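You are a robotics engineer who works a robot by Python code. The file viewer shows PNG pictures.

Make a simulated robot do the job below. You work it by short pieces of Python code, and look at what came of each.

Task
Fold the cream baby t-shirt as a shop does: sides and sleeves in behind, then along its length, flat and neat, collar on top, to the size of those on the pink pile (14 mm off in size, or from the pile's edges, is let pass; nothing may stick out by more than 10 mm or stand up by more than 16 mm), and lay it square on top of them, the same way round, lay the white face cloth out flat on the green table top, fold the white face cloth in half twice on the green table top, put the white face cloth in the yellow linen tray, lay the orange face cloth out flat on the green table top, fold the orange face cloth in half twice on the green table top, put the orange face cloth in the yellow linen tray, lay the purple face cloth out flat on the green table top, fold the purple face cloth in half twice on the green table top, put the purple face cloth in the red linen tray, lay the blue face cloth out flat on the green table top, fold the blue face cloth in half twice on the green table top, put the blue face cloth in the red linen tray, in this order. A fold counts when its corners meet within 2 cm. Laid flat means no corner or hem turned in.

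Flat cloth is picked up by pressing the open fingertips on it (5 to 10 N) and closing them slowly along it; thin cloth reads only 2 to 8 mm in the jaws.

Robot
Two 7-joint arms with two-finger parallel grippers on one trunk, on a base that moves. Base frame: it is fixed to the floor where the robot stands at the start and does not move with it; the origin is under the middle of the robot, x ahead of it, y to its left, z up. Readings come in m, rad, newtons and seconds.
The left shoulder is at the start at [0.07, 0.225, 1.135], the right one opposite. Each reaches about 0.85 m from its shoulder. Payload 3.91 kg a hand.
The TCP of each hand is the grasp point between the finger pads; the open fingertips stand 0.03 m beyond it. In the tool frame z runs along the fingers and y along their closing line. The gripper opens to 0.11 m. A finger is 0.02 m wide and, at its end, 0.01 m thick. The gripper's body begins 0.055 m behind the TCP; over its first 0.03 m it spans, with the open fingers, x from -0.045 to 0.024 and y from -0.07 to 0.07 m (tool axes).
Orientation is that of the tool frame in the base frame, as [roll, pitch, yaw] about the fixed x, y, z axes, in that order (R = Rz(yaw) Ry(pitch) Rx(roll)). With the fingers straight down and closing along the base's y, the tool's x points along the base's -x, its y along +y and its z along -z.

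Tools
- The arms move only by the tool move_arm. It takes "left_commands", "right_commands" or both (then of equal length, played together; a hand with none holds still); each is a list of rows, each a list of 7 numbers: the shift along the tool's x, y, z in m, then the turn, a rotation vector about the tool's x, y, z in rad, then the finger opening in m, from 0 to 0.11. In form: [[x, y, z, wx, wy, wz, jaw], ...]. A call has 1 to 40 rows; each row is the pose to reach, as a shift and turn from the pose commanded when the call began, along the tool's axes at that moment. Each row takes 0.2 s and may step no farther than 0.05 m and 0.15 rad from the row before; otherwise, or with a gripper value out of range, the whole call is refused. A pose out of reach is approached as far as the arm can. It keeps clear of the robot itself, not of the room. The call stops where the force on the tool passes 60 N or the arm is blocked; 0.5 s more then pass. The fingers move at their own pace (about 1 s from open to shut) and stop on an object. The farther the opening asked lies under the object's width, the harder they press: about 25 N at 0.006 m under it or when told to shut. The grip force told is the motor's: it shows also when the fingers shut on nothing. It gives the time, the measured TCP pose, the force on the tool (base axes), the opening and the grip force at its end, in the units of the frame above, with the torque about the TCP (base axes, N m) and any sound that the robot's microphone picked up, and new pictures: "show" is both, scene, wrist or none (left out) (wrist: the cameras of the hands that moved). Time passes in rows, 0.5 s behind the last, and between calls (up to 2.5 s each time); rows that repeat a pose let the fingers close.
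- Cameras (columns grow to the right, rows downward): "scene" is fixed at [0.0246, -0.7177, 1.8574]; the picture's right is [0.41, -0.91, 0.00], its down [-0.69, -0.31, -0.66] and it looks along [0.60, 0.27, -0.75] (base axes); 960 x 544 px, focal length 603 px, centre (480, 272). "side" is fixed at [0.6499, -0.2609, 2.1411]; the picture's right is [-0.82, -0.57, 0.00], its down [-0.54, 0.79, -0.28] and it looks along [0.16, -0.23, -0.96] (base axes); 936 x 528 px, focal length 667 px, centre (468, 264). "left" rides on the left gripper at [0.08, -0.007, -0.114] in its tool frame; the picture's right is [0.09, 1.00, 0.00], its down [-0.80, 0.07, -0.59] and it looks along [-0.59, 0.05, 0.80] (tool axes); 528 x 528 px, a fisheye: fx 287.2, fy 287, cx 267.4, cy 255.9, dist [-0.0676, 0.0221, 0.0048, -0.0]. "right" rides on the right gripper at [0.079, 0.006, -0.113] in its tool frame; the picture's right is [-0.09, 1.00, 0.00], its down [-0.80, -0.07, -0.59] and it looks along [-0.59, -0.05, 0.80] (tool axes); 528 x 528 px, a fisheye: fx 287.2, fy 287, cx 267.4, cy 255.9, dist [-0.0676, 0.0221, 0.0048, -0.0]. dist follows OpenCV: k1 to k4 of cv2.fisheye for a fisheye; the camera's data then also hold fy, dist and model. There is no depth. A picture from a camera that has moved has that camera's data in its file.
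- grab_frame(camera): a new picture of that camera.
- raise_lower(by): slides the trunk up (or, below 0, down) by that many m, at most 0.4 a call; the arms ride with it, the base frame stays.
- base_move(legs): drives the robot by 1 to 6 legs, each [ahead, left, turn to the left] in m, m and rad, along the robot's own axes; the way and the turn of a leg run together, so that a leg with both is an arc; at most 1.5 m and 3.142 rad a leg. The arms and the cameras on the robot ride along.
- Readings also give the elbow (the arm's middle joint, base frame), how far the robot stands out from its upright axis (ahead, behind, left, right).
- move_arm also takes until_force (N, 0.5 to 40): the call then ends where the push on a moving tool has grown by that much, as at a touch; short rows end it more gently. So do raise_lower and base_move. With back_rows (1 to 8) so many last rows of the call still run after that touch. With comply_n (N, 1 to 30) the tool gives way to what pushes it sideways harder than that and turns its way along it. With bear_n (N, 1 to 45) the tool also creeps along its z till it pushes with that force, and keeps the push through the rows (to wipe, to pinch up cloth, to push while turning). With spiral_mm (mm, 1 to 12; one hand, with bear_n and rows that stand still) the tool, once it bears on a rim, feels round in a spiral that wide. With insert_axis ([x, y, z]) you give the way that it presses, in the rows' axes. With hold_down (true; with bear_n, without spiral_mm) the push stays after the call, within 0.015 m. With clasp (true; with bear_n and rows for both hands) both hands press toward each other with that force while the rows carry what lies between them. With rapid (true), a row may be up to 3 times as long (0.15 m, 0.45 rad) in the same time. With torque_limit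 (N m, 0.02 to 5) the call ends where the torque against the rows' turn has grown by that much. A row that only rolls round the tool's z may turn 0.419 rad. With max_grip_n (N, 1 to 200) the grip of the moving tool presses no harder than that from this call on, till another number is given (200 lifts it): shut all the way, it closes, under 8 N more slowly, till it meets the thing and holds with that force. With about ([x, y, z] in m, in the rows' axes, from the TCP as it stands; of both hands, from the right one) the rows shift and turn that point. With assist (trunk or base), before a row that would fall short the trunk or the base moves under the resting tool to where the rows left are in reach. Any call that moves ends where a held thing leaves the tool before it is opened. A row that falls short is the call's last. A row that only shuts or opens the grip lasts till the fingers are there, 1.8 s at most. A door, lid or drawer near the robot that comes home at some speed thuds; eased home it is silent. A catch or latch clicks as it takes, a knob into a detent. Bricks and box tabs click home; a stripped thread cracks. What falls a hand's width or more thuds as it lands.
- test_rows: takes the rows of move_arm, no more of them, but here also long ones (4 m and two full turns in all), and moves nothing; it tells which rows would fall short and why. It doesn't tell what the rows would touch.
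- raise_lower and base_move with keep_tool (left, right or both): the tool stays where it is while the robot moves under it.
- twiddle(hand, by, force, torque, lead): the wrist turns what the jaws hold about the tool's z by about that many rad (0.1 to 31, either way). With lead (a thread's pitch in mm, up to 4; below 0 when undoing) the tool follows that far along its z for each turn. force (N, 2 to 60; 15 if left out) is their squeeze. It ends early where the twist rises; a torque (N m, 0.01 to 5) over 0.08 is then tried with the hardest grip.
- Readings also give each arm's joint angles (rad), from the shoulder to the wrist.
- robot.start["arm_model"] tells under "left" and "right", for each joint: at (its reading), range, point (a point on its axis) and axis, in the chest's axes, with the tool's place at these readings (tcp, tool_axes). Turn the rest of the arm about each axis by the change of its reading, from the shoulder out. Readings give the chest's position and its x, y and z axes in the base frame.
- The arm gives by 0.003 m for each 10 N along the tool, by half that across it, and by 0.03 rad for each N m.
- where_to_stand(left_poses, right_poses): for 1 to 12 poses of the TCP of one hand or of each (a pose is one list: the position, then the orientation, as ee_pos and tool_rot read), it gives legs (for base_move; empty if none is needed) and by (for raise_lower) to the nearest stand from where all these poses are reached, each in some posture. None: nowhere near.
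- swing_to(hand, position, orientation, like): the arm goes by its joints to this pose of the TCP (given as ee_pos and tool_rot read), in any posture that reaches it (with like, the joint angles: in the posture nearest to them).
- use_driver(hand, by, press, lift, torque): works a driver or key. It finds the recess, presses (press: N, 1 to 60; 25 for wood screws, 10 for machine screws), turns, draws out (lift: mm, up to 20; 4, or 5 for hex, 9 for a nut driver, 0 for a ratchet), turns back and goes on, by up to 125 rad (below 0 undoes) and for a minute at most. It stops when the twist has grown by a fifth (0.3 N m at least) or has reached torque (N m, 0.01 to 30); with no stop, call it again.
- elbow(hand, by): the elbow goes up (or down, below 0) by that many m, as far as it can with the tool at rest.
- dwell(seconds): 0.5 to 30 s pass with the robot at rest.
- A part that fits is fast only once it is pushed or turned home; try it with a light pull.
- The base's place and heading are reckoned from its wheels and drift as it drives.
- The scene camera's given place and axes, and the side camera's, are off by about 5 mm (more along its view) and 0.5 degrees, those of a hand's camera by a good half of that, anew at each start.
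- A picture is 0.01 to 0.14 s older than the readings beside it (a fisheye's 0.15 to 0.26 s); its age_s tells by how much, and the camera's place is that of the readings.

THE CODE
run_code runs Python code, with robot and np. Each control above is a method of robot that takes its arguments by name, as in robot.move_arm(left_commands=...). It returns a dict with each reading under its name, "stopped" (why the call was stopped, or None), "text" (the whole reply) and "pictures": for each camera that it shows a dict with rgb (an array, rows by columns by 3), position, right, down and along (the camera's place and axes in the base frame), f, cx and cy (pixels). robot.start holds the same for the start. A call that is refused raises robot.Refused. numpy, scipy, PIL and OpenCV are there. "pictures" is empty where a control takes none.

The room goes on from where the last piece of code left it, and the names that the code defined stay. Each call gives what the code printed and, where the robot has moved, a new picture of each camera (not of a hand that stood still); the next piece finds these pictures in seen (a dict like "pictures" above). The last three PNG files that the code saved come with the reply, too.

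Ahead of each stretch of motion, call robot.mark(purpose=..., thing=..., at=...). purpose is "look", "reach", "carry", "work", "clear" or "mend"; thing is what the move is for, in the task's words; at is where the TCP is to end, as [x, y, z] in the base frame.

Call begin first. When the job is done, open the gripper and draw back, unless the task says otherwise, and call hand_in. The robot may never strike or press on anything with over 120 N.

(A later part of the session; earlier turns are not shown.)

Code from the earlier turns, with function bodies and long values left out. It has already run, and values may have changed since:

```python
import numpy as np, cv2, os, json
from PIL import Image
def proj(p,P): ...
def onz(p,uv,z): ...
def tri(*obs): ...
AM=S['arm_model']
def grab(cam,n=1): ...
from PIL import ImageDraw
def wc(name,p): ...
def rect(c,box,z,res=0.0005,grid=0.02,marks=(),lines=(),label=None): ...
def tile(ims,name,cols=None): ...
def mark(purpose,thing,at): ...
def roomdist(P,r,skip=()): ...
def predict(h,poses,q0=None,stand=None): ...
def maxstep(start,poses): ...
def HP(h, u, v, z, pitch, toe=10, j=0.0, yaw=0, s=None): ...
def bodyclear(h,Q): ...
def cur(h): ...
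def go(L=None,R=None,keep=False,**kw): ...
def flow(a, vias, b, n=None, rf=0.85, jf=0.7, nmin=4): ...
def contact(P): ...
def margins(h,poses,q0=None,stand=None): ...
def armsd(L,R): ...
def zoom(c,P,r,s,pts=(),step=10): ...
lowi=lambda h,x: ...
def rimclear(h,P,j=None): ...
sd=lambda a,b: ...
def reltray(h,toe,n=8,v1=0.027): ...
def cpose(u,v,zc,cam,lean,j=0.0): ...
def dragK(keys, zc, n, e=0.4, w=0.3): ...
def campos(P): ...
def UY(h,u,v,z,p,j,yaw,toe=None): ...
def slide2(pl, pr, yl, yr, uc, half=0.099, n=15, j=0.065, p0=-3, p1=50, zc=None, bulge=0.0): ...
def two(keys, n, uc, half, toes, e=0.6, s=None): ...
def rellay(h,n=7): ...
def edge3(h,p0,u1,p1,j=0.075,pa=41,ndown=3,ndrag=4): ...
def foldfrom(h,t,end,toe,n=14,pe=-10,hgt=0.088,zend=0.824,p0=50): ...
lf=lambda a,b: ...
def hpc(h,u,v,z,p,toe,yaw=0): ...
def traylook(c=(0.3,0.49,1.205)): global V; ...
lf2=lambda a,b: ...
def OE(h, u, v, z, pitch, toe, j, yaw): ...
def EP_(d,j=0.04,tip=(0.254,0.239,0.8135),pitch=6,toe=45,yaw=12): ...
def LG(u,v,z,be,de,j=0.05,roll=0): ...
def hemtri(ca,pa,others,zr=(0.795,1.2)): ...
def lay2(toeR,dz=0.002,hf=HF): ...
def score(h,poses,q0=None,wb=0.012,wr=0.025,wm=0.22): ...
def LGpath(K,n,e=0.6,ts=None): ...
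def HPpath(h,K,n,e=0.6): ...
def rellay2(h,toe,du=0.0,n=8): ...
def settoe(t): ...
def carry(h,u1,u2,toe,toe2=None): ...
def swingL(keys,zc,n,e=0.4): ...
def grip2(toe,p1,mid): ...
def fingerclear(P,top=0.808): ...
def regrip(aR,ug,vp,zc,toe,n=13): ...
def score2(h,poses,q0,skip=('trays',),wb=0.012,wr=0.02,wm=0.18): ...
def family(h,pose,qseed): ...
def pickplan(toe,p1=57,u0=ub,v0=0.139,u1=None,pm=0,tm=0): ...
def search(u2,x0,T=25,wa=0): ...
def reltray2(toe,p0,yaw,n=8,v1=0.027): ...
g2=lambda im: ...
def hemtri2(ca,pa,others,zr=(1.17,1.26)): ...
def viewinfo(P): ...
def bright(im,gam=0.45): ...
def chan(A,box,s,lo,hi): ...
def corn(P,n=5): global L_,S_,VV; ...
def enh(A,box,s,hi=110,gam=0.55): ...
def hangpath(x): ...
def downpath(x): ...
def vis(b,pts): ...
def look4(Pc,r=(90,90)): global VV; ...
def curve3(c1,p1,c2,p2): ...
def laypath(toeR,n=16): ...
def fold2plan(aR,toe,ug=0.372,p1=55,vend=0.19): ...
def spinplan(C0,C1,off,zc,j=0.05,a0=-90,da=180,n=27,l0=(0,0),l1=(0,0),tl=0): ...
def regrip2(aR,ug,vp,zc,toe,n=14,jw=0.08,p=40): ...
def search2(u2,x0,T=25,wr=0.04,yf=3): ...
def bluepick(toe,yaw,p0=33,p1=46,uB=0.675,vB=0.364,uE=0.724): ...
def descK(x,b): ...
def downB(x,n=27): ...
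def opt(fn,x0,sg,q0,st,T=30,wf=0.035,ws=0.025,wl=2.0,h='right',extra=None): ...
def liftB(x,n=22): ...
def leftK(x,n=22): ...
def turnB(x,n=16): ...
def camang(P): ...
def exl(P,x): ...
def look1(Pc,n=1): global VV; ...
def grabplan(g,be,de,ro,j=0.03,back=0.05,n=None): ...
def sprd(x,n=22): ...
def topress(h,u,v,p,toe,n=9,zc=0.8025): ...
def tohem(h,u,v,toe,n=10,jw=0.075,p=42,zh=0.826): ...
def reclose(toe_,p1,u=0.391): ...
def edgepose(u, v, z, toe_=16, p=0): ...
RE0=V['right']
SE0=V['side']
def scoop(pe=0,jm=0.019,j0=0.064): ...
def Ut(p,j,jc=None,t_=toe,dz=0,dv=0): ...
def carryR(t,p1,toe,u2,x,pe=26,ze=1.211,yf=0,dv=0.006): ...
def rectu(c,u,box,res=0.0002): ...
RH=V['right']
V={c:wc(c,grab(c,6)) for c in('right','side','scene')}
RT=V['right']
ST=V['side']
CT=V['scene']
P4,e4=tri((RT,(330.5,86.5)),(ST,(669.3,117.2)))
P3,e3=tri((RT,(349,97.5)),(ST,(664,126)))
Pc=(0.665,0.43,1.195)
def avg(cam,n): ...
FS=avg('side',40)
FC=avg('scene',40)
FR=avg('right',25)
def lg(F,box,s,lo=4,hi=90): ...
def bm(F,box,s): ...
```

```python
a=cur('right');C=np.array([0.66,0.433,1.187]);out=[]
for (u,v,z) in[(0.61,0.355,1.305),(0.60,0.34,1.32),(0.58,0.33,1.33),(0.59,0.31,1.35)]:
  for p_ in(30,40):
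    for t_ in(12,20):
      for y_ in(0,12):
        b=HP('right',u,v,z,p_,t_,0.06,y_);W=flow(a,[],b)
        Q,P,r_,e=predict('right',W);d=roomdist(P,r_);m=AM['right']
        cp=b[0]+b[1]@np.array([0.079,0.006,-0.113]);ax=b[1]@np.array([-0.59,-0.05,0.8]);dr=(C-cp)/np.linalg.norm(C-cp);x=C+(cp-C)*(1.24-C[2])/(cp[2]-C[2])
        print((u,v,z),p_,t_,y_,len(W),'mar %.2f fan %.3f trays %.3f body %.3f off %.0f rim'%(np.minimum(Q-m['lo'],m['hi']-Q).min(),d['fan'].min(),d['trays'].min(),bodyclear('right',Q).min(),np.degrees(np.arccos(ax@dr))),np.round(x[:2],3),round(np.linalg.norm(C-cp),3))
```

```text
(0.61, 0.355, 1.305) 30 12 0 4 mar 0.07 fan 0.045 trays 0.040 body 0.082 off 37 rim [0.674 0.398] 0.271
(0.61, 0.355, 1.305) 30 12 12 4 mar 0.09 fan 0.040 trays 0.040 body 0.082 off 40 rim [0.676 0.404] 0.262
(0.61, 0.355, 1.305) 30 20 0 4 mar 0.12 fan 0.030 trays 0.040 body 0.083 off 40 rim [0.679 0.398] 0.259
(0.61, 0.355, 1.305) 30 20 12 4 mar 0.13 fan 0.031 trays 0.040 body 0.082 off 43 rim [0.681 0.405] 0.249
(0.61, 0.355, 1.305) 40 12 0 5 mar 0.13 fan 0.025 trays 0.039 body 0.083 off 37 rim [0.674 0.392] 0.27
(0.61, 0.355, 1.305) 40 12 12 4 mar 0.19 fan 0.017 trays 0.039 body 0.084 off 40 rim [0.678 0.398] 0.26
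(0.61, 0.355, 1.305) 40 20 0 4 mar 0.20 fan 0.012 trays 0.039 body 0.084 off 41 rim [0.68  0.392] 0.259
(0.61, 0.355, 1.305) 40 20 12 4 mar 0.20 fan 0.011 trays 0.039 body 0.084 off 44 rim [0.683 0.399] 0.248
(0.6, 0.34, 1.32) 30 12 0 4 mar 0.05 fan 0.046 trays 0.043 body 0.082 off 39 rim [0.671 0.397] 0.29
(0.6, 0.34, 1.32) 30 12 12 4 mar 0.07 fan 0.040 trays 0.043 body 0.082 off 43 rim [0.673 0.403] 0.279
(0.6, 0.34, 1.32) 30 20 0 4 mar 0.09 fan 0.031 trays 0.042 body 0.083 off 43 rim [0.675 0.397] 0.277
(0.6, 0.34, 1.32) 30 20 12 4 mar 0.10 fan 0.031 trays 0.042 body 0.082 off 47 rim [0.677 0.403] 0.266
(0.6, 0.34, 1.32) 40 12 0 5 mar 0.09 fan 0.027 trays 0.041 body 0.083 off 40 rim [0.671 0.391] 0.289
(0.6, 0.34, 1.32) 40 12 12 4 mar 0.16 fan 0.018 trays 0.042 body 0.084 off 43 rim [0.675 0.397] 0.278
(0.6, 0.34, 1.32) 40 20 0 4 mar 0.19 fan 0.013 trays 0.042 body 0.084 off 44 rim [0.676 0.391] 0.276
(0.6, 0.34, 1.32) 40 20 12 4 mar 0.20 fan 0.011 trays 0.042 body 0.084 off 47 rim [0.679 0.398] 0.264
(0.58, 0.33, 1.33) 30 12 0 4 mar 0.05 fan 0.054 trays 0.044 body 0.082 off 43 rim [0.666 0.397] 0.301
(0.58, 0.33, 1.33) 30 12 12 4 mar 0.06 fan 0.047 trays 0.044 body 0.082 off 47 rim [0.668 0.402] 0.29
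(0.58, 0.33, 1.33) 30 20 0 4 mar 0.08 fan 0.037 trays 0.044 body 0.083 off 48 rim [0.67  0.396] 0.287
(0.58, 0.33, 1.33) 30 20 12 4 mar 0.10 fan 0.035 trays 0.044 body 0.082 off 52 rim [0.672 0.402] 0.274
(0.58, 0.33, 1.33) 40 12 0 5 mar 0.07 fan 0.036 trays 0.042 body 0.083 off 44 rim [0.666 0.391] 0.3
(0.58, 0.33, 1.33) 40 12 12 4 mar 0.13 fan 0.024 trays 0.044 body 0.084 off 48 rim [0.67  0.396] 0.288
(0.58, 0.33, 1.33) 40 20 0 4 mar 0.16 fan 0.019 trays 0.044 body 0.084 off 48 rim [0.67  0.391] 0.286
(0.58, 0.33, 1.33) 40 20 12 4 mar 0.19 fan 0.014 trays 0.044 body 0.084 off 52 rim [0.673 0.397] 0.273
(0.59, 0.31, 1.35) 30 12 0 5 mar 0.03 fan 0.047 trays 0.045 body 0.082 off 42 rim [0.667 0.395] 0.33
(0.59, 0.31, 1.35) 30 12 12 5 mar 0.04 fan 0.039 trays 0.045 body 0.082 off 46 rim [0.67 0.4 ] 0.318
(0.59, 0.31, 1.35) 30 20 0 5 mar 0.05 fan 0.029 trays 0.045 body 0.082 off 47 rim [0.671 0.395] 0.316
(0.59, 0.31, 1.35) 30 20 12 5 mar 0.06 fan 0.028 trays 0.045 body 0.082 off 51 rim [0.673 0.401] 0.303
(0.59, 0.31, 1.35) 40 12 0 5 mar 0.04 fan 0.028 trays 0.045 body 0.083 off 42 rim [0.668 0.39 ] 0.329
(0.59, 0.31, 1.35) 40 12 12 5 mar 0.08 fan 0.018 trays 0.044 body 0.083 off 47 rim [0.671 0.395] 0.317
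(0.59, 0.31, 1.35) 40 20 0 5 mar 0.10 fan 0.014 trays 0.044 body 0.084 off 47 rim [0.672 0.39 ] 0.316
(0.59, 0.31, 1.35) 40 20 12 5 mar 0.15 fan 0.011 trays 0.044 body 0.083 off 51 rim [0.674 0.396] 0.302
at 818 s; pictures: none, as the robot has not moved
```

```python
best=[]
for u in(0.56,0.58,0.60):
 for v in(0.36,0.375):
  for z in(1.29,1.305):
   for p_ in(28,32,36):
    for t_ in(8,14):
      for y_ in(0,8):
        b=HP('right',u,v,z,p_,t_,0.06,y_);W=flow(a,[],b,n=5)
        Q,P,r_,e=predict('right',W);d=roomdist(P,r_);m=AM['right']
        cp=b[0]+b[1]@np.array([0.079,0.006,-0.113]);ax=b[1]@np.array([-0.59,-0.05,0.8]);dr=(C-cp)/np.linalg.norm(C-cp);x=C+(cp-C)*(1.24-C[2])/(cp[2]-C[2])
        mar=np.minimum(Q-m['lo'],m['hi']-Q).min();off=np.degrees(np.arccos(ax@dr))
        if mar>0.09 and d['fan'].min()>0.042 and d['trays'].min()>0.025 and off<46 and x[1]>0.396:best.append(((u,v,z,p_,t_,y_),round(mar,2),round(d['fan'].min(),3),round(d['trays'].min(),3),round(off),np.round(x[:2],3),round(np.linalg.norm(C-cp),3)))
for b in best:print(b)
```

```text
((0.56, 0.375, 1.29, 36, 8, 0), np.float64(0.11), np.float64(0.06), np.float64(0.037), 45, array([0.66 , 0.397]), np.float64(0.248))
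((0.56, 0.375, 1.305, 36, 8, 0), np.float64(0.09), np.float64(0.061), np.float64(0.039), 46, array([0.66 , 0.399]), np.float64(0.261))
((0.58, 0.36, 1.29, 28, 14, 0), np.float64(0.1), np.float64(0.058), np.float64(0.037), 43, array([0.668, 0.398]), np.float64(0.248))
((0.58, 0.36, 1.29, 28, 14, 8), np.float64(0.11), np.float64(0.054), np.float64(0.037), 45, array([0.67 , 0.403]), np.float64(0.241))
((0.58, 0.36, 1.29, 32, 8, 8), np.float64(0.1), np.float64(0.056), np.float64(0.037), 43, array([0.667, 0.4  ]), np.float64(0.251))
((0.58, 0.36, 1.29, 32, 14, 8), np.float64(0.14), np.float64(0.044), np.float64(0.037), 45, array([0.67, 0.4 ]), np.float64(0.24))
((0.58, 0.36, 1.29, 36, 8, 8), np.float64(0.13), np.float64(0.047), np.float64(0.037), 43, array([0.667, 0.397]), np.float64(0.25))
((0.58, 0.36, 1.305, 28, 14, 8), np.float64(0.09), np.float64(0.057), np.float64(0.039), 46, array([0.669, 0.405]), np.float64(0.254))
((0.58, 0.36, 1.305, 32, 14, 0), np.float64(0.1), np.float64(0.052), np.float64(0.039), 44, array([0.668, 0.398]), np.float64(0.26))
((0.58, 0.36, 1.305, 32, 14, 8), np.float64(0.12), np.float64(0.047), np.float64(0.039), 46, array([0.67 , 0.402]), np.float64(0.253))
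((0.58, 0.36, 1.305, 36, 8, 8), np.float64(0.11), np.float64(0.049), np.float64(0.039), 43, array([0.667, 0.399]), np.float64(0.263))
((0.58, 0.375, 1.29, 28, 14, 0), np.float64(0.1), np.float64(0.063), np.float64(0.037), 43, array([0.668, 0.402]), np.float64(0.24))
((0.58, 0.375, 1.29, 28, 14, 8), np.float64(0.12), np.float64(0.062), np.float64(0.037), 45, array([0.67 , 0.406]), np.float64(0.234))
((0.58, 0.375, 1.29, 32, 8, 8), np.float64(0.11), np.float64(0.06), np.float64(0.037), 42, array([0.667, 0.403]), np.float64(0.243))
((0.58, 0.375, 1.29, 32, 14, 0), np.float64(0.13), np.float64(0.055), np.float64(0.037), 43, array([0.668, 0.4  ]), np.float64(0.24))
((0.58, 0.375, 1.29, 32, 14, 8), np.float64(0.16), np.float64(0.051), np.float64(0.037), 45, array([0.67 , 0.404]), np.float64(0.233))
((0.58, 0.375, 1.29, 36, 8, 0), np.float64(0.11), np.float64(0.056), np.float64(0.037), 41, array([0.665, 0.397]), np.float64(0.249))
((0.58, 0.375, 1.29, 36, 8, 8), np.float64(0.14), np.float64(0.052), np.float64(0.037), 43, array([0.667, 0.401]), np.float64(0.242))
((0.58, 0.375, 1.29, 36, 14, 0), np.float64(0.16), np.float64(0.047), np.float64(0.036), 43, array([0.668, 0.397]), np.float64(0.239))
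((0.58, 0.375, 1.305, 28, 14, 0), np.float64(0.09), np.float64(0.065), np.float64(0.039), 44, array([0.668, 0.404]), np.float64(0.253))
((0.58, 0.375, 1.305, 28, 14, 8), np.float64(0.1), np.float64(0.065), np.float64(0.039), 45, array([0.669, 0.408]), np.float64(0.247))
((0.58, 0.375, 1.305, 32, 8, 8), np.float64(0.1), np.float64(0.063), np.float64(0.039), 43, array([0.666, 0.405]), np.float64(0.256))
((0.58, 0.375, 1.305, 32, 14, 0), np.float64(0.11), np.float64(0.057), np.float64(0.039), 44, array([0.668, 0.402]), np.float64(0.252))
((0.58, 0.375, 1.305, 32, 14, 8), np.float64(0.13), np.float64(0.054), np.float64(0.039), 46, array([0.67 , 0.406]), np.float64(0.246))
((0.58, 0.375, 1.305, 36, 8, 0), np.float64(0.09), np.float64(0.058), np.float64(0.039), 41, array([0.664, 0.399]), np.float64(0.261))
((0.58, 0.375, 1.305, 36, 8, 8), np.float64(0.12), np.float64(0.054), np.float64(0.039), 43, array([0.667, 0.403]), np.float64(0.255))
((0.58, 0.375, 1.305, 36, 14, 0), np.float64(0.14), np.float64(0.049), np.float64(0.039), 44, array([0.668, 0.4  ]), np.float64(0.252))
((0.58, 0.375, 1.305, 36, 14, 8), np.float64(0.18), np.float64(0.044), np.float64(0.039), 46, array([0.67 , 0.404]), np.float64(0.245))
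((0.6, 0.36, 1.29, 28, 14, 0), np.float64(0.09), np.float64(0.049), np.float64(0.037), 39, array([0.673, 0.398]), np.float64(0.251))
((0.6, 0.36, 1.29, 28, 14, 8), np.float64(0.1), np.float64(0.046), np.float64(0.037), 41, array([0.675, 0.403]), np.float64(0.245))
((0.6, 0.36, 1.29, 32, 8, 8), np.float64(0.1), np.float64(0.046), np.float64(0.037), 38, array([0.672, 0.4  ]), np.float64(0.254))
((0.6, 0.36, 1.305, 32, 14, 0), np.float64(0.1), np.float64(0.043), np.float64(0.039), 40, array([0.673, 0.398]), np.float64(0.263))
((0.6, 0.375, 1.29, 28, 14, 0), np.float64(0.1), np.float64(0.056), np.float64(0.037), 39, array([0.673, 0.402]), np.float64(0.243))
((0.6, 0.375, 1.29, 28, 14, 8), np.float64(0.11), np.float64(0.053), np.float64(0.037), 40, array([0.675, 0.406]), np.float64(0.238))
((0.6, 0.375, 1.29, 32, 8, 8), np.float64(0.11), np.float64(0.053), np.float64(0.037), 38, array([0.672, 0.403]), np.float64(0.246))
((0.6, 0.375, 1.29, 32, 14, 0), np.float64(0.13), np.float64(0.046), np.float64(0.037), 39, array([0.673, 0.4  ]), np.float64(0.243))
((0.6, 0.375, 1.29, 32, 14, 8), np.float64(0.15), np.float64(0.043), np.float64(0.037), 40, array([0.676, 0.404]), np.float64(0.237))
((0.6, 0.375, 1.29, 36, 8, 0), np.float64(0.11), np.float64(0.051), np.float64(0.037), 36, array([0.67 , 0.397]), np.float64(0.251))
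((0.6, 0.375, 1.29, 36, 8, 8), np.float64(0.14), np.float64(0.043), np.float64(0.037), 38, array([0.673, 0.401]), np.float64(0.245))
((0.6, 0.375, 1.305, 28, 14, 8), np.float64(0.1), np.float64(0.056), np.float64(0.039), 41, array([0.674, 0.408]), np.float64(0.251))
((0.6, 0.375, 1.305, 32, 8, 8), np.float64(0.09), np.float64(0.056), np.float64(0.039), 38, array([0.671, 0.405]), np.float64(0.259))
((0.6, 0.375, 1.305, 32, 14, 0), np.float64(0.11), np.float64(0.049), np.float64(0.039), 39, array([0.673, 0.402]), np.float64(0.256))
((0.6, 0.375, 1.305, 32, 14, 8), np.float64(0.13), np.float64(0.046), np.float64(0.039), 41, array([0.675, 0.406]), np.float64(0.25))
((0.6, 0.375, 1.305, 36, 8, 0), np.float64(0.09), np.float64(0.052), np.float64(0.039), 37, array([0.669, 0.399]), np.float64(0.263))
((0.6, 0.375, 1.305, 36, 8, 8), np.float64(0.12), np.float64(0.046), np.float64(0.039), 39, array([0.672, 0.403]), np.float64(0.258))
at 818 s; pictures: none, as the robot has not moved
```

```python
b=HP('right',0.585,0.365,1.30,32,13,0.06,4);W=flow(a,[],b,n=5)
print(maxstep(a,W),margins('right',W),rimclear('right',W))
mark('clear','blue face cloth',b[0])
r=go(None,W)
print(r['stopped'])
RU=wc('right',grab('right',2));FR2=avg('right',25);x,y=proj(RU,C).astype(int);print(x,y)
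tile([lg(FR2,(x-35,y-35,x+35,y+35),14,1.0,70),bright(zoom(RU,(0.62,0.46,1.195),120,4,step=20),0.5)],'a.png',2)
```

```text
0.5820394812929961 mar 0.11@4 j4 body 0.082@0 err 0.000 trays 0.038 q [ 2.08  1.11 -1.65  1.77 -1.35  0.06  0.78] [0.042 0.039 0.047 0.06  0.068]
  > right joints allow a turn about the tool's z of: [2.094, -3.84]
  > stops so far: 1
L tcp [0.1528 0.0681 1.0133] cam 180 lean [  0.7 -42. ] jaw 0.0397 gf 0.1 F [-3.5 -1.9 -6. ] q [-0.65 -0.09  0.14  2.39 -0.47 -0.97 -1.46] elb [ 0.25 -0.4   1.12]
R tcp [0.5927 0.3501 1.3239] cam 11 lean [ 15.1 -29.8] jaw 0.0600 gf 0.1 F [-0.5 -0.4  1.2] q [ 2.15  1.11 -1.72  1.79 -1.33  0.08  0.8 ] elb [0.86 0.03 1.45]
None
269 48
at 819 s; pictures: scene, right, side, a.png
```

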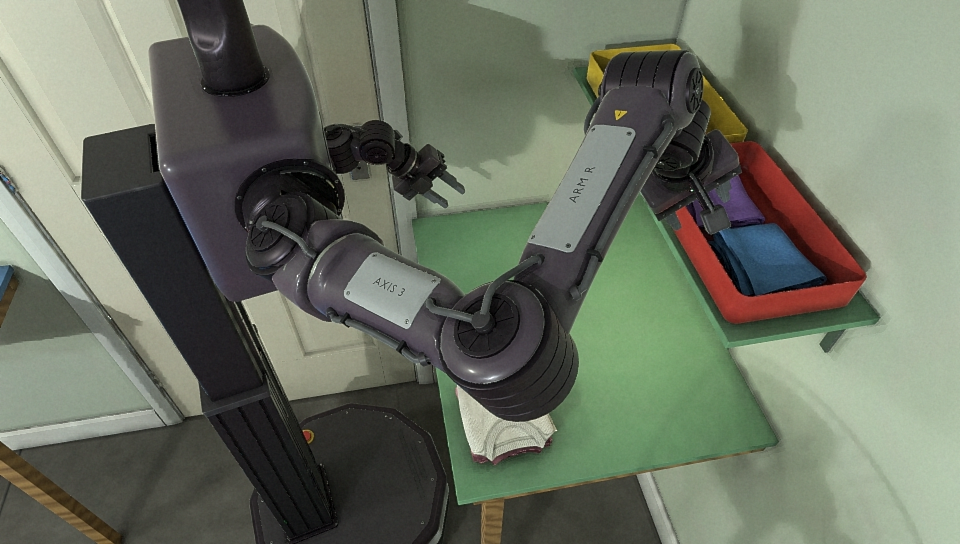

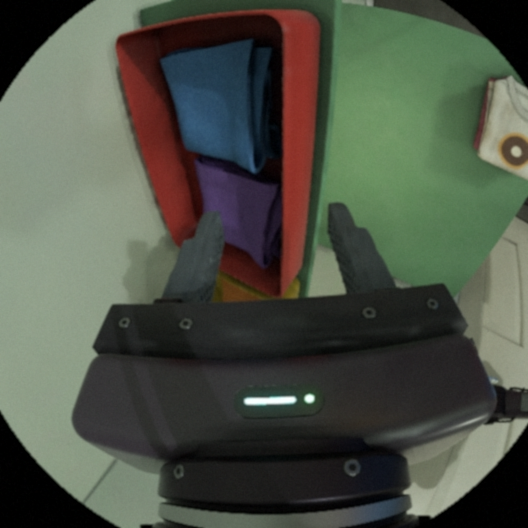

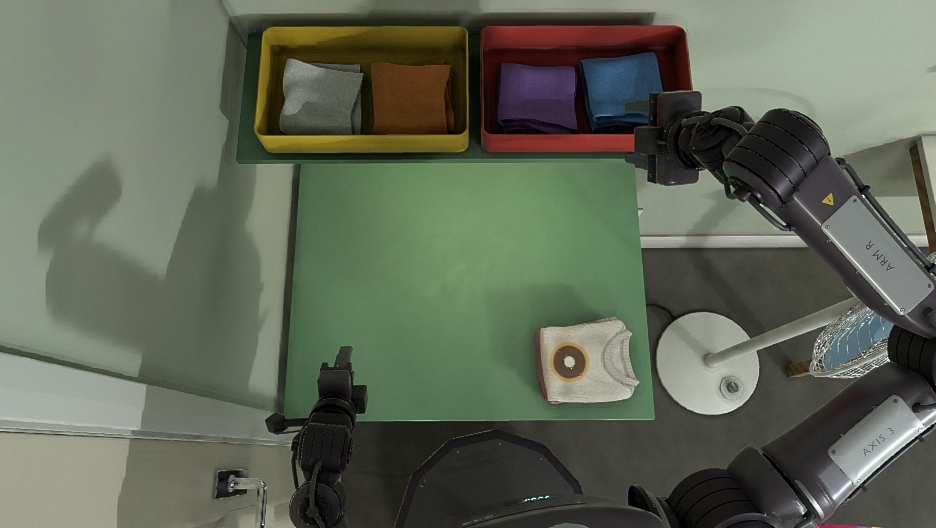

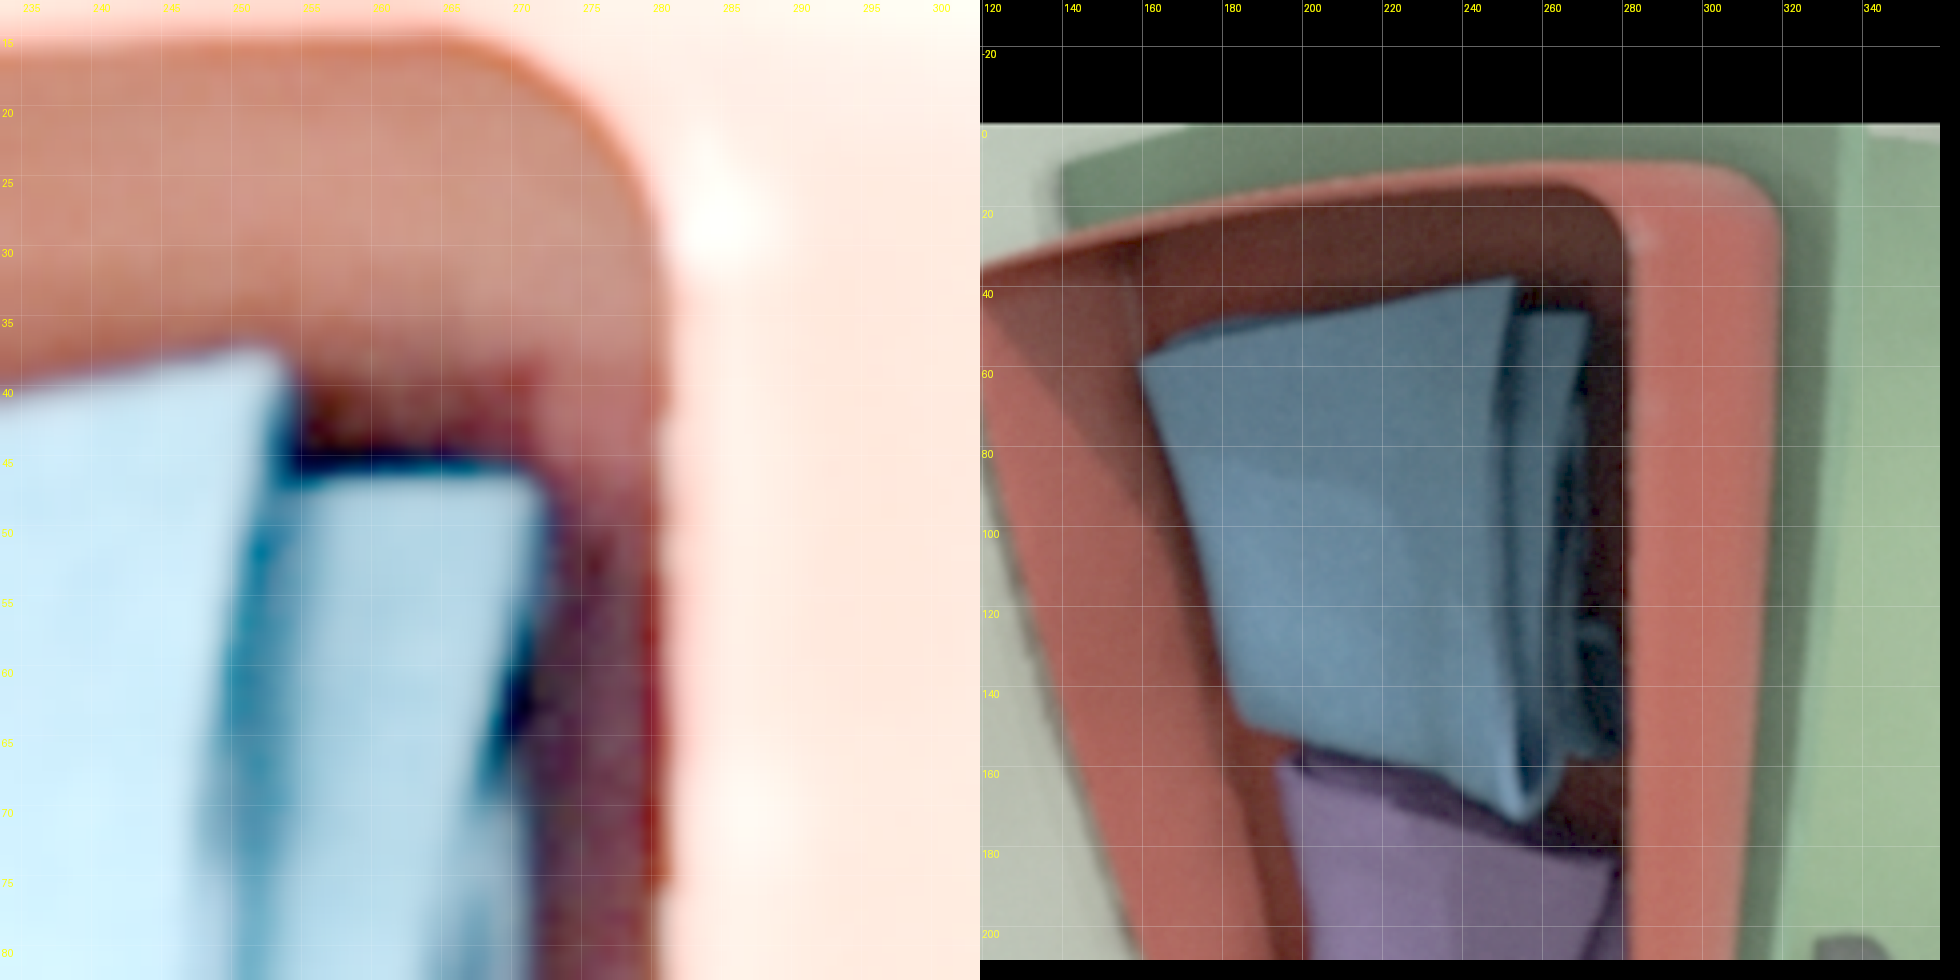

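```python
def rot(F,box,s,lo,hi):
    x0,y0,x1,y1=box;a=F[y0:y1,x0:x1];a=np.clip((np.log(np.maximum(a,0.5))-np.log(lo))/(np.log(hi)-np.log(lo)),0,1)
    im=Image.fromarray((a*255).astype(np.uint8)).resize(((x1-x0)*s,(y1-y0)*s),Image.BICUBIC).rotate(-90,expand=True);d=ImageDraw.Draw(im,'RGBA')
    for y in range(-(-y0//10)*10,y1,10):X=im.width-(y-y0+.5)*s;d.line([X,0,X,im.height],fill=(255,255,255,30));d.text((X+2,2),str(y),fill='black')
    for x in range(-(-x0//5)*5,x1,5):Y=(x-x0+.5)*s;d.line([0,Y,im.width,Y],fill=(255,255,255,30));d.text((2,Y+2),str(x),fill='yellow')
    return im
FR2=avg('right',50)
tile([rot(FR2,(238,28,288,180),12,3,70),rot(FR2,(238,28,288,180),12,4,28)],'a.png',1)
for z in(1.186,1.192,1.198):print(z,[np.round(onz(RU,q,z),4) for q in[(270,72),(270.5,90),(270,105),(279,126),(279,156)]])
print(tri((RU,(253.5,37.5)),(RT,(330.5,86.5))),tri((RU,(272,46.5)),(RT,(349.5,97.8))))
```

```text
1.186 [array([0.6374, 0.4341, 1.186 ]), array([0.6195, 0.434 , 1.186 ]), array([0.6039, 0.4348, 1.186 ]), array([0.5835, 0.4257, 1.186 ]), array([0.5493, 0.4257, 1.186 ])]
1.192 [array([0.6391, 0.4305, 1.192 ]), array([0.6217, 0.4304, 1.192 ]), array([0.6065, 0.4313, 1.192 ]), array([0.5867, 0.4223, 1.192 ]), array([0.5535, 0.4224, 1.192 ])]
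1.198 [array([0.6408, 0.427 , 1.198 ]), array([0.6239, 0.4269, 1.198 ]), array([0.6092, 0.4277, 1.198 ]), array([0.5899, 0.419 , 1.198 ]), array([0.5577, 0.4191, 1.198 ])]
(array([0.672 , 0.4378, 1.205 ]), [np.float64(0.001163338806547891), np.float64(0.001163338806547807)]) (array([0.6638, 0.4248, 1.1991]), [np.float64(0.0009751458060777707), np.float64(0.0009751458060776295)])
at 819 s; pictures: a.png
```

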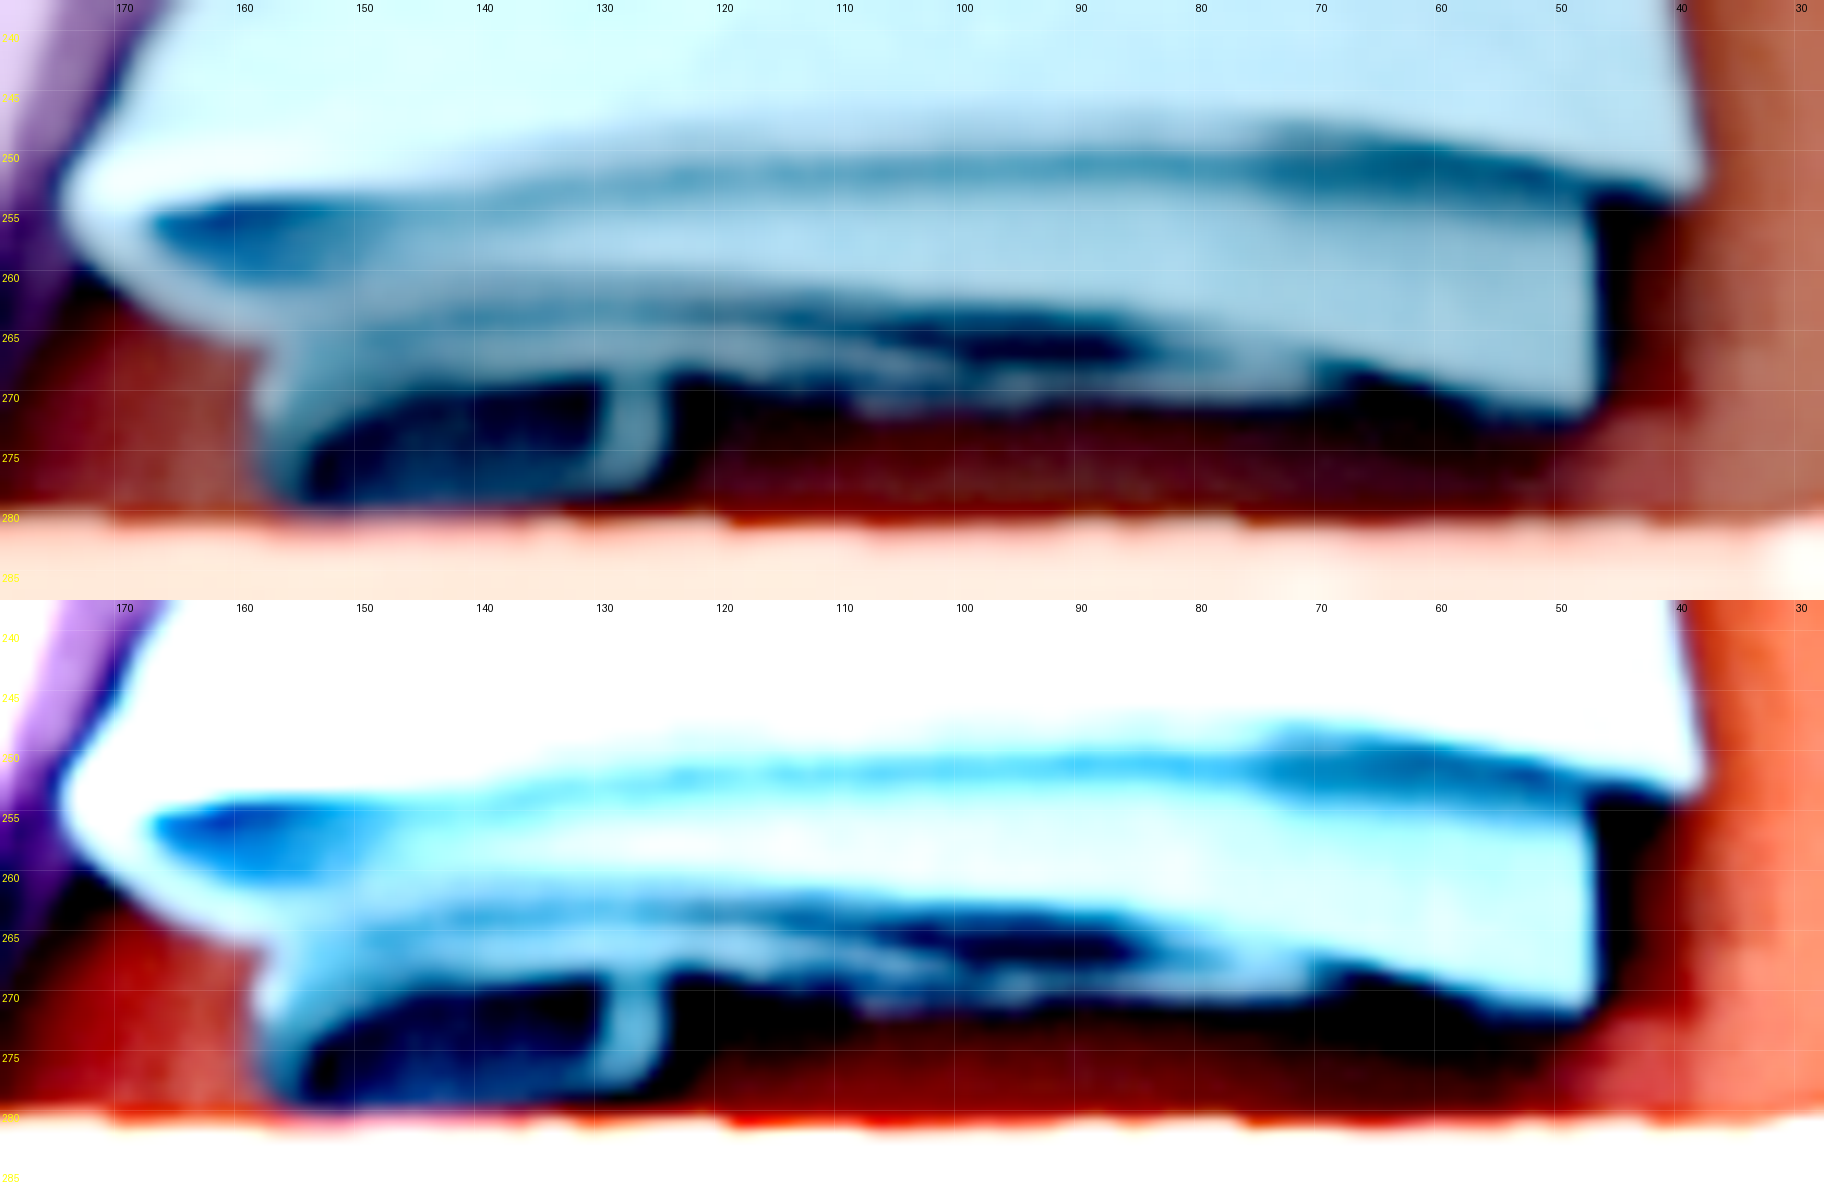

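```python
for nm,a_,b_ in[('top loop left',(254.5,174),(592.2,118.5)),('bottom loop left',(271,158.5),(589.3,125)),('bottom loop low',(277,157.5),(591.3,130.5)),('pleat',(275,126.5),(610.5,129)),('L2 over pleat',(266,127),(612,124)),('L4 mid',(249,100),(633,113.5))]:
    P,e=tri((RU,a_),(ST,b_));print(nm,np.round(P,4),round(e[0],4))
print('table: top loop, bottom loop')
tile([bright(zoom(SE0,(0.305,0.02,0.812),16,26,step=5),0.5),bright(zoom(RE0,(0.305,0.02,0.812),26,16,step=5),0.5),lg(FS,(580,105,622,137),20,5,110),bright(zoom(RH,(0.655,0.505,1.335),36,11,step=10),0.6)],'a.png',2)
```

```text
top loop left [0.5497 0.4266 1.2241] 0.0028
bottom loop left [0.5502 0.4287 1.195 ] 0.0008
bottom loop low [0.5532 0.4211 1.1941] 0.002
pleat [0.5844 0.4256 1.1899] 0.0018
L2 over pleat [0.5856 0.4306 1.197 ] 0.002
L4 mid [0.6159 0.4403 1.2097] 0.0006
table: top loop, bottom loop
at 819 s; pictures: a.png
```

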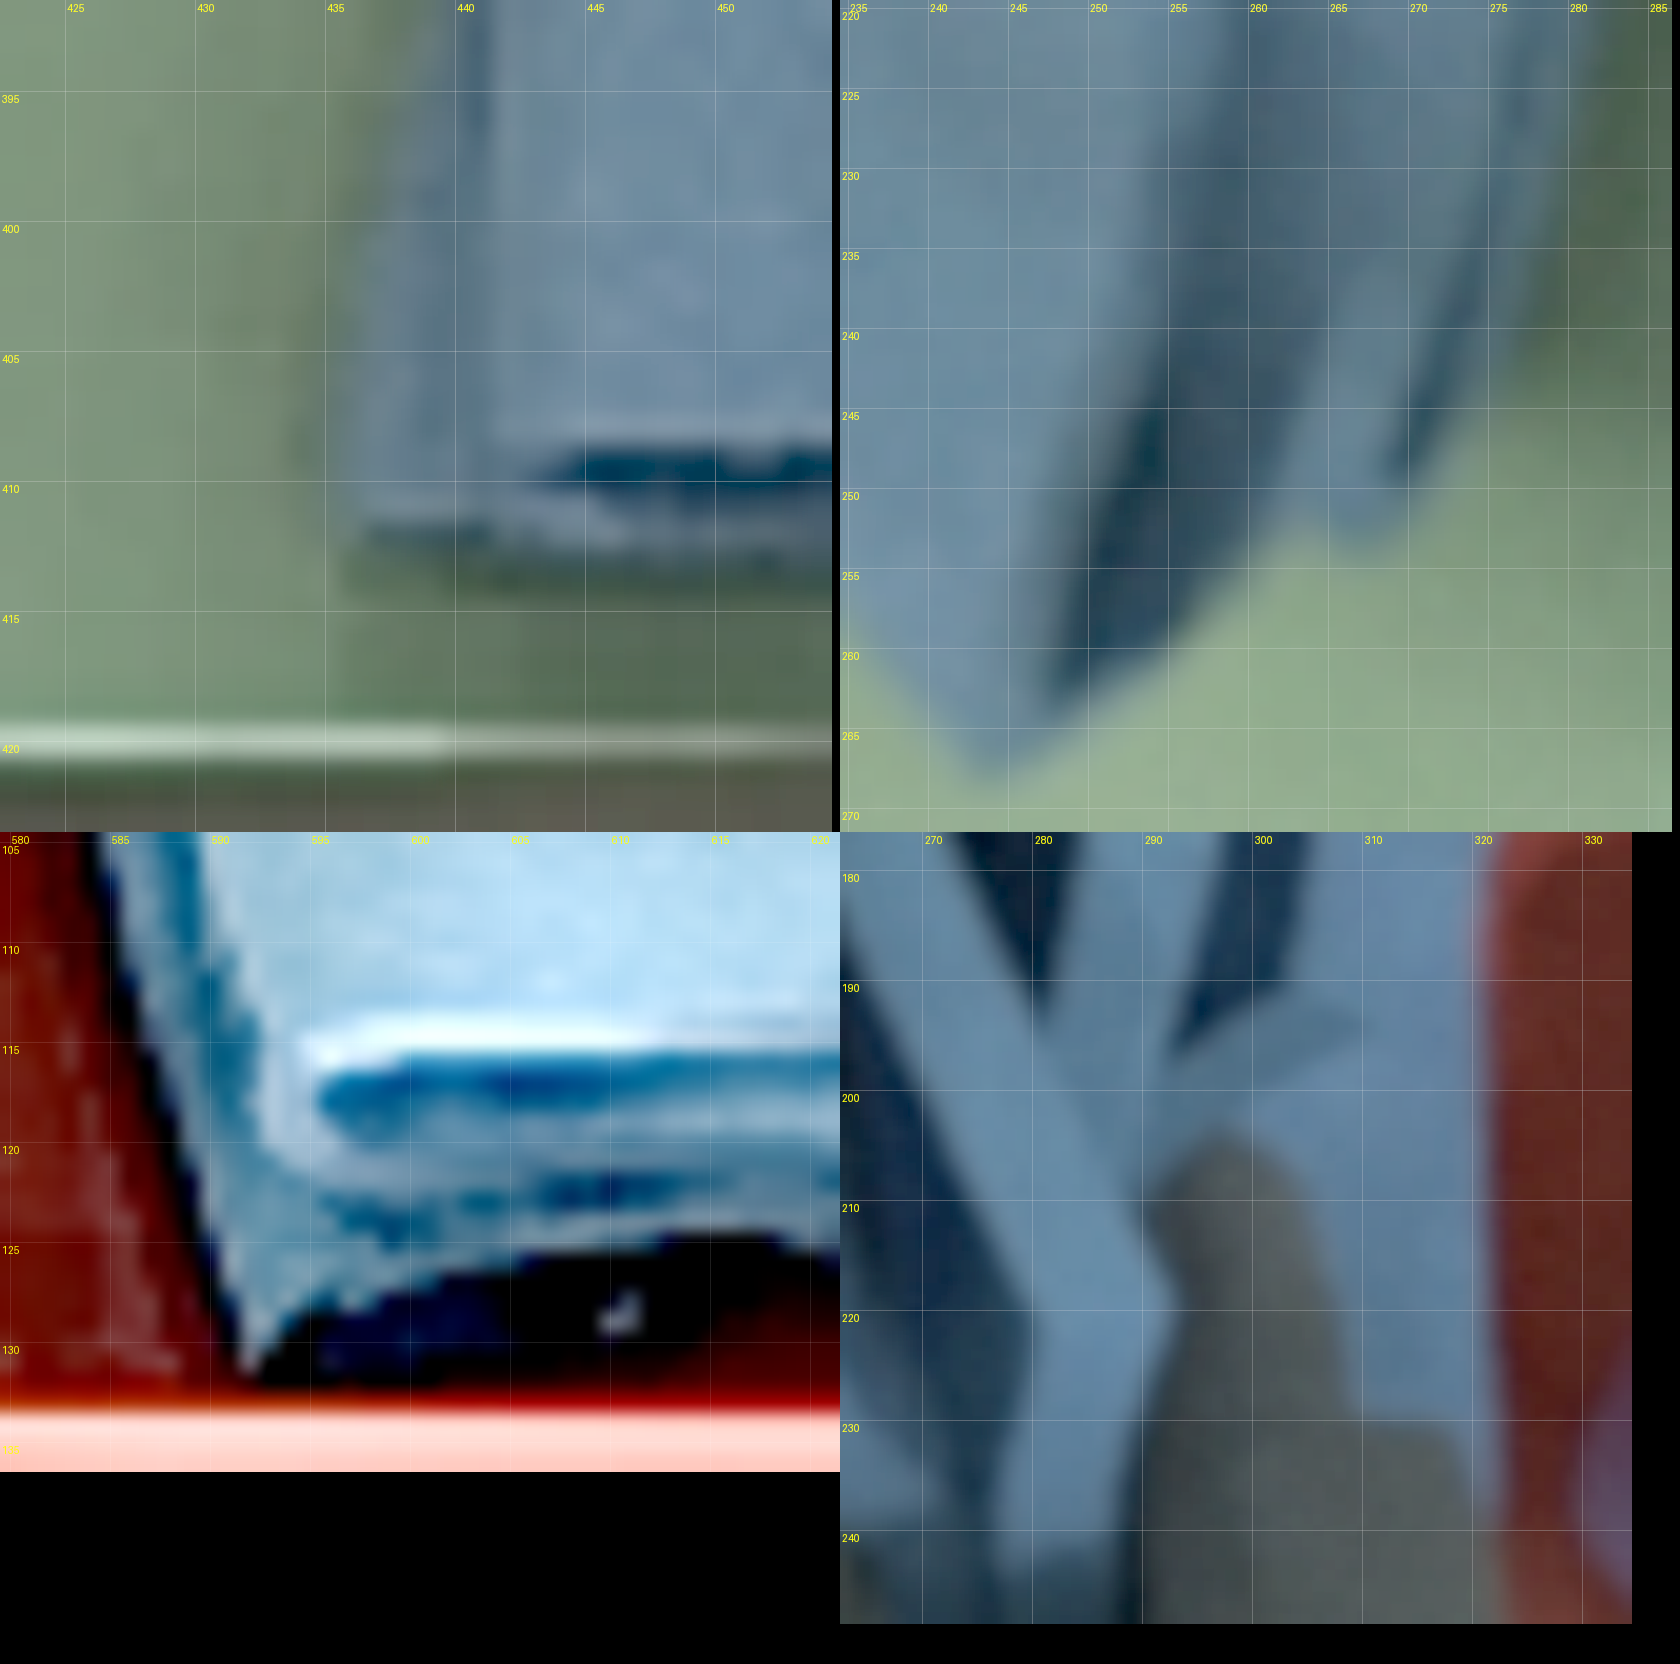

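```python
a=cur('right')
for tgt in[(0.48,0.27,1.29,35,14,8),(0.47,0.26,1.27,35,16,10),(0.45,0.27,1.28,38,18,12),(0.48,0.26,1.25,32,14,8)]:
    b=HP('right',*tgt[:3],tgt[3],tgt[4],0.08,tgt[5]);W=flow(a,[],b,n=6)
    Q,P,r_,e=predict('right',W);d=roomdist(P,r_)
    print(tgt,round(maxstep(a,W),2),margins('right',W),np.round(d['fan'].min(1),3))
```

```text
(0.48, 0.27, 1.29, 35, 14, 8) 0.7 mar 0.14@0 j4 body 0.082@5 err 0.000 fan 0.049 q [ 2.13  1.02 -1.63  2.15 -1.31  0.    1.18] [0.049 0.049 0.051 0.056 0.062 0.067]
(0.47, 0.26, 1.27, 35, 16, 10) 0.77 mar 0.15@0 j4 body 0.083@5 err 0.000 fan 0.046 q [ 2.06  1.06 -1.61  2.2  -1.25 -0.03  1.15] [0.048 0.046 0.047 0.05  0.055 0.06 ]
(0.45, 0.27, 1.28, 38, 18, 12) 0.8 mar 0.16@0 j4 body 0.082@5 err 0.000 fan 0.046 q [ 2.02  1.05 -1.58  2.17 -1.19 -0.05  1.09] [0.048 0.046 0.047 0.051 0.057 0.064]
(0.48, 0.26, 1.25, 32, 14, 8) 0.76 mar 0.14@0 j4 body 0.082@5 err 0.000 fan 0.049 q [ 2.05  1.04 -1.65  2.19 -1.28 -0.04  1.2 ] [0.049 0.049 0.05  0.054 0.06  0.065]
at 819 s; pictures: none, as the robot has not moved
```

```python
b=HP('right',0.48,0.27,1.29,35,14,0.08,8);W=flow(a,[],b,n=6)
mark('clear','blue face cloth',b[0])
r=go(None,W)
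print(r['stopped'])
V={c:wc(c,grab(c,6)) for c in('right','side','scene','left')}
tile([bright(rect(V['side'],(0.02,0.36,0.72,0.60),1.20,0.00037),0.65)],'a.png',1)
tile([rect(V['side'],(0.46,-0.01,0.73,0.23),0.865,0.0003,label='side'),bright(zoom(V['scene'],(0.59,0.11,0.85),70,6,step=50),0.9)],'b.png',2)
Image.fromarray(V['right']['rgb']).resize((1584,1584),Image.BICUBIC).save('c.png')
```

```text
> right joints allow a turn about the tool's z of: [1.745, -4.189]
  > stops so far: 1
L tcp [0.1525 0.0681 1.0131] cam 180 lean [  0.7 -42. ] jaw 0.0397 gf 0.2 F [-3.8 -2.  -5.4] q [-0.65 -0.09  0.14  2.39 -0.47 -0.97 -1.46] elb [ 0.25 -0.4   1.12]
R tcp [0.4886 0.2553 1.3137] cam 16 lean [ 18.1 -31.3] jaw 0.0804 gf 0.1 F [ 0.9  0.2 -1.6] q [ 2.22  1.01 -1.71  2.17 -1.29  0.02  1.21] elb [0.84 0.04 1.47]
None
at 821 s; pictures: scene, right, side, a.png, b.png, c.png
```

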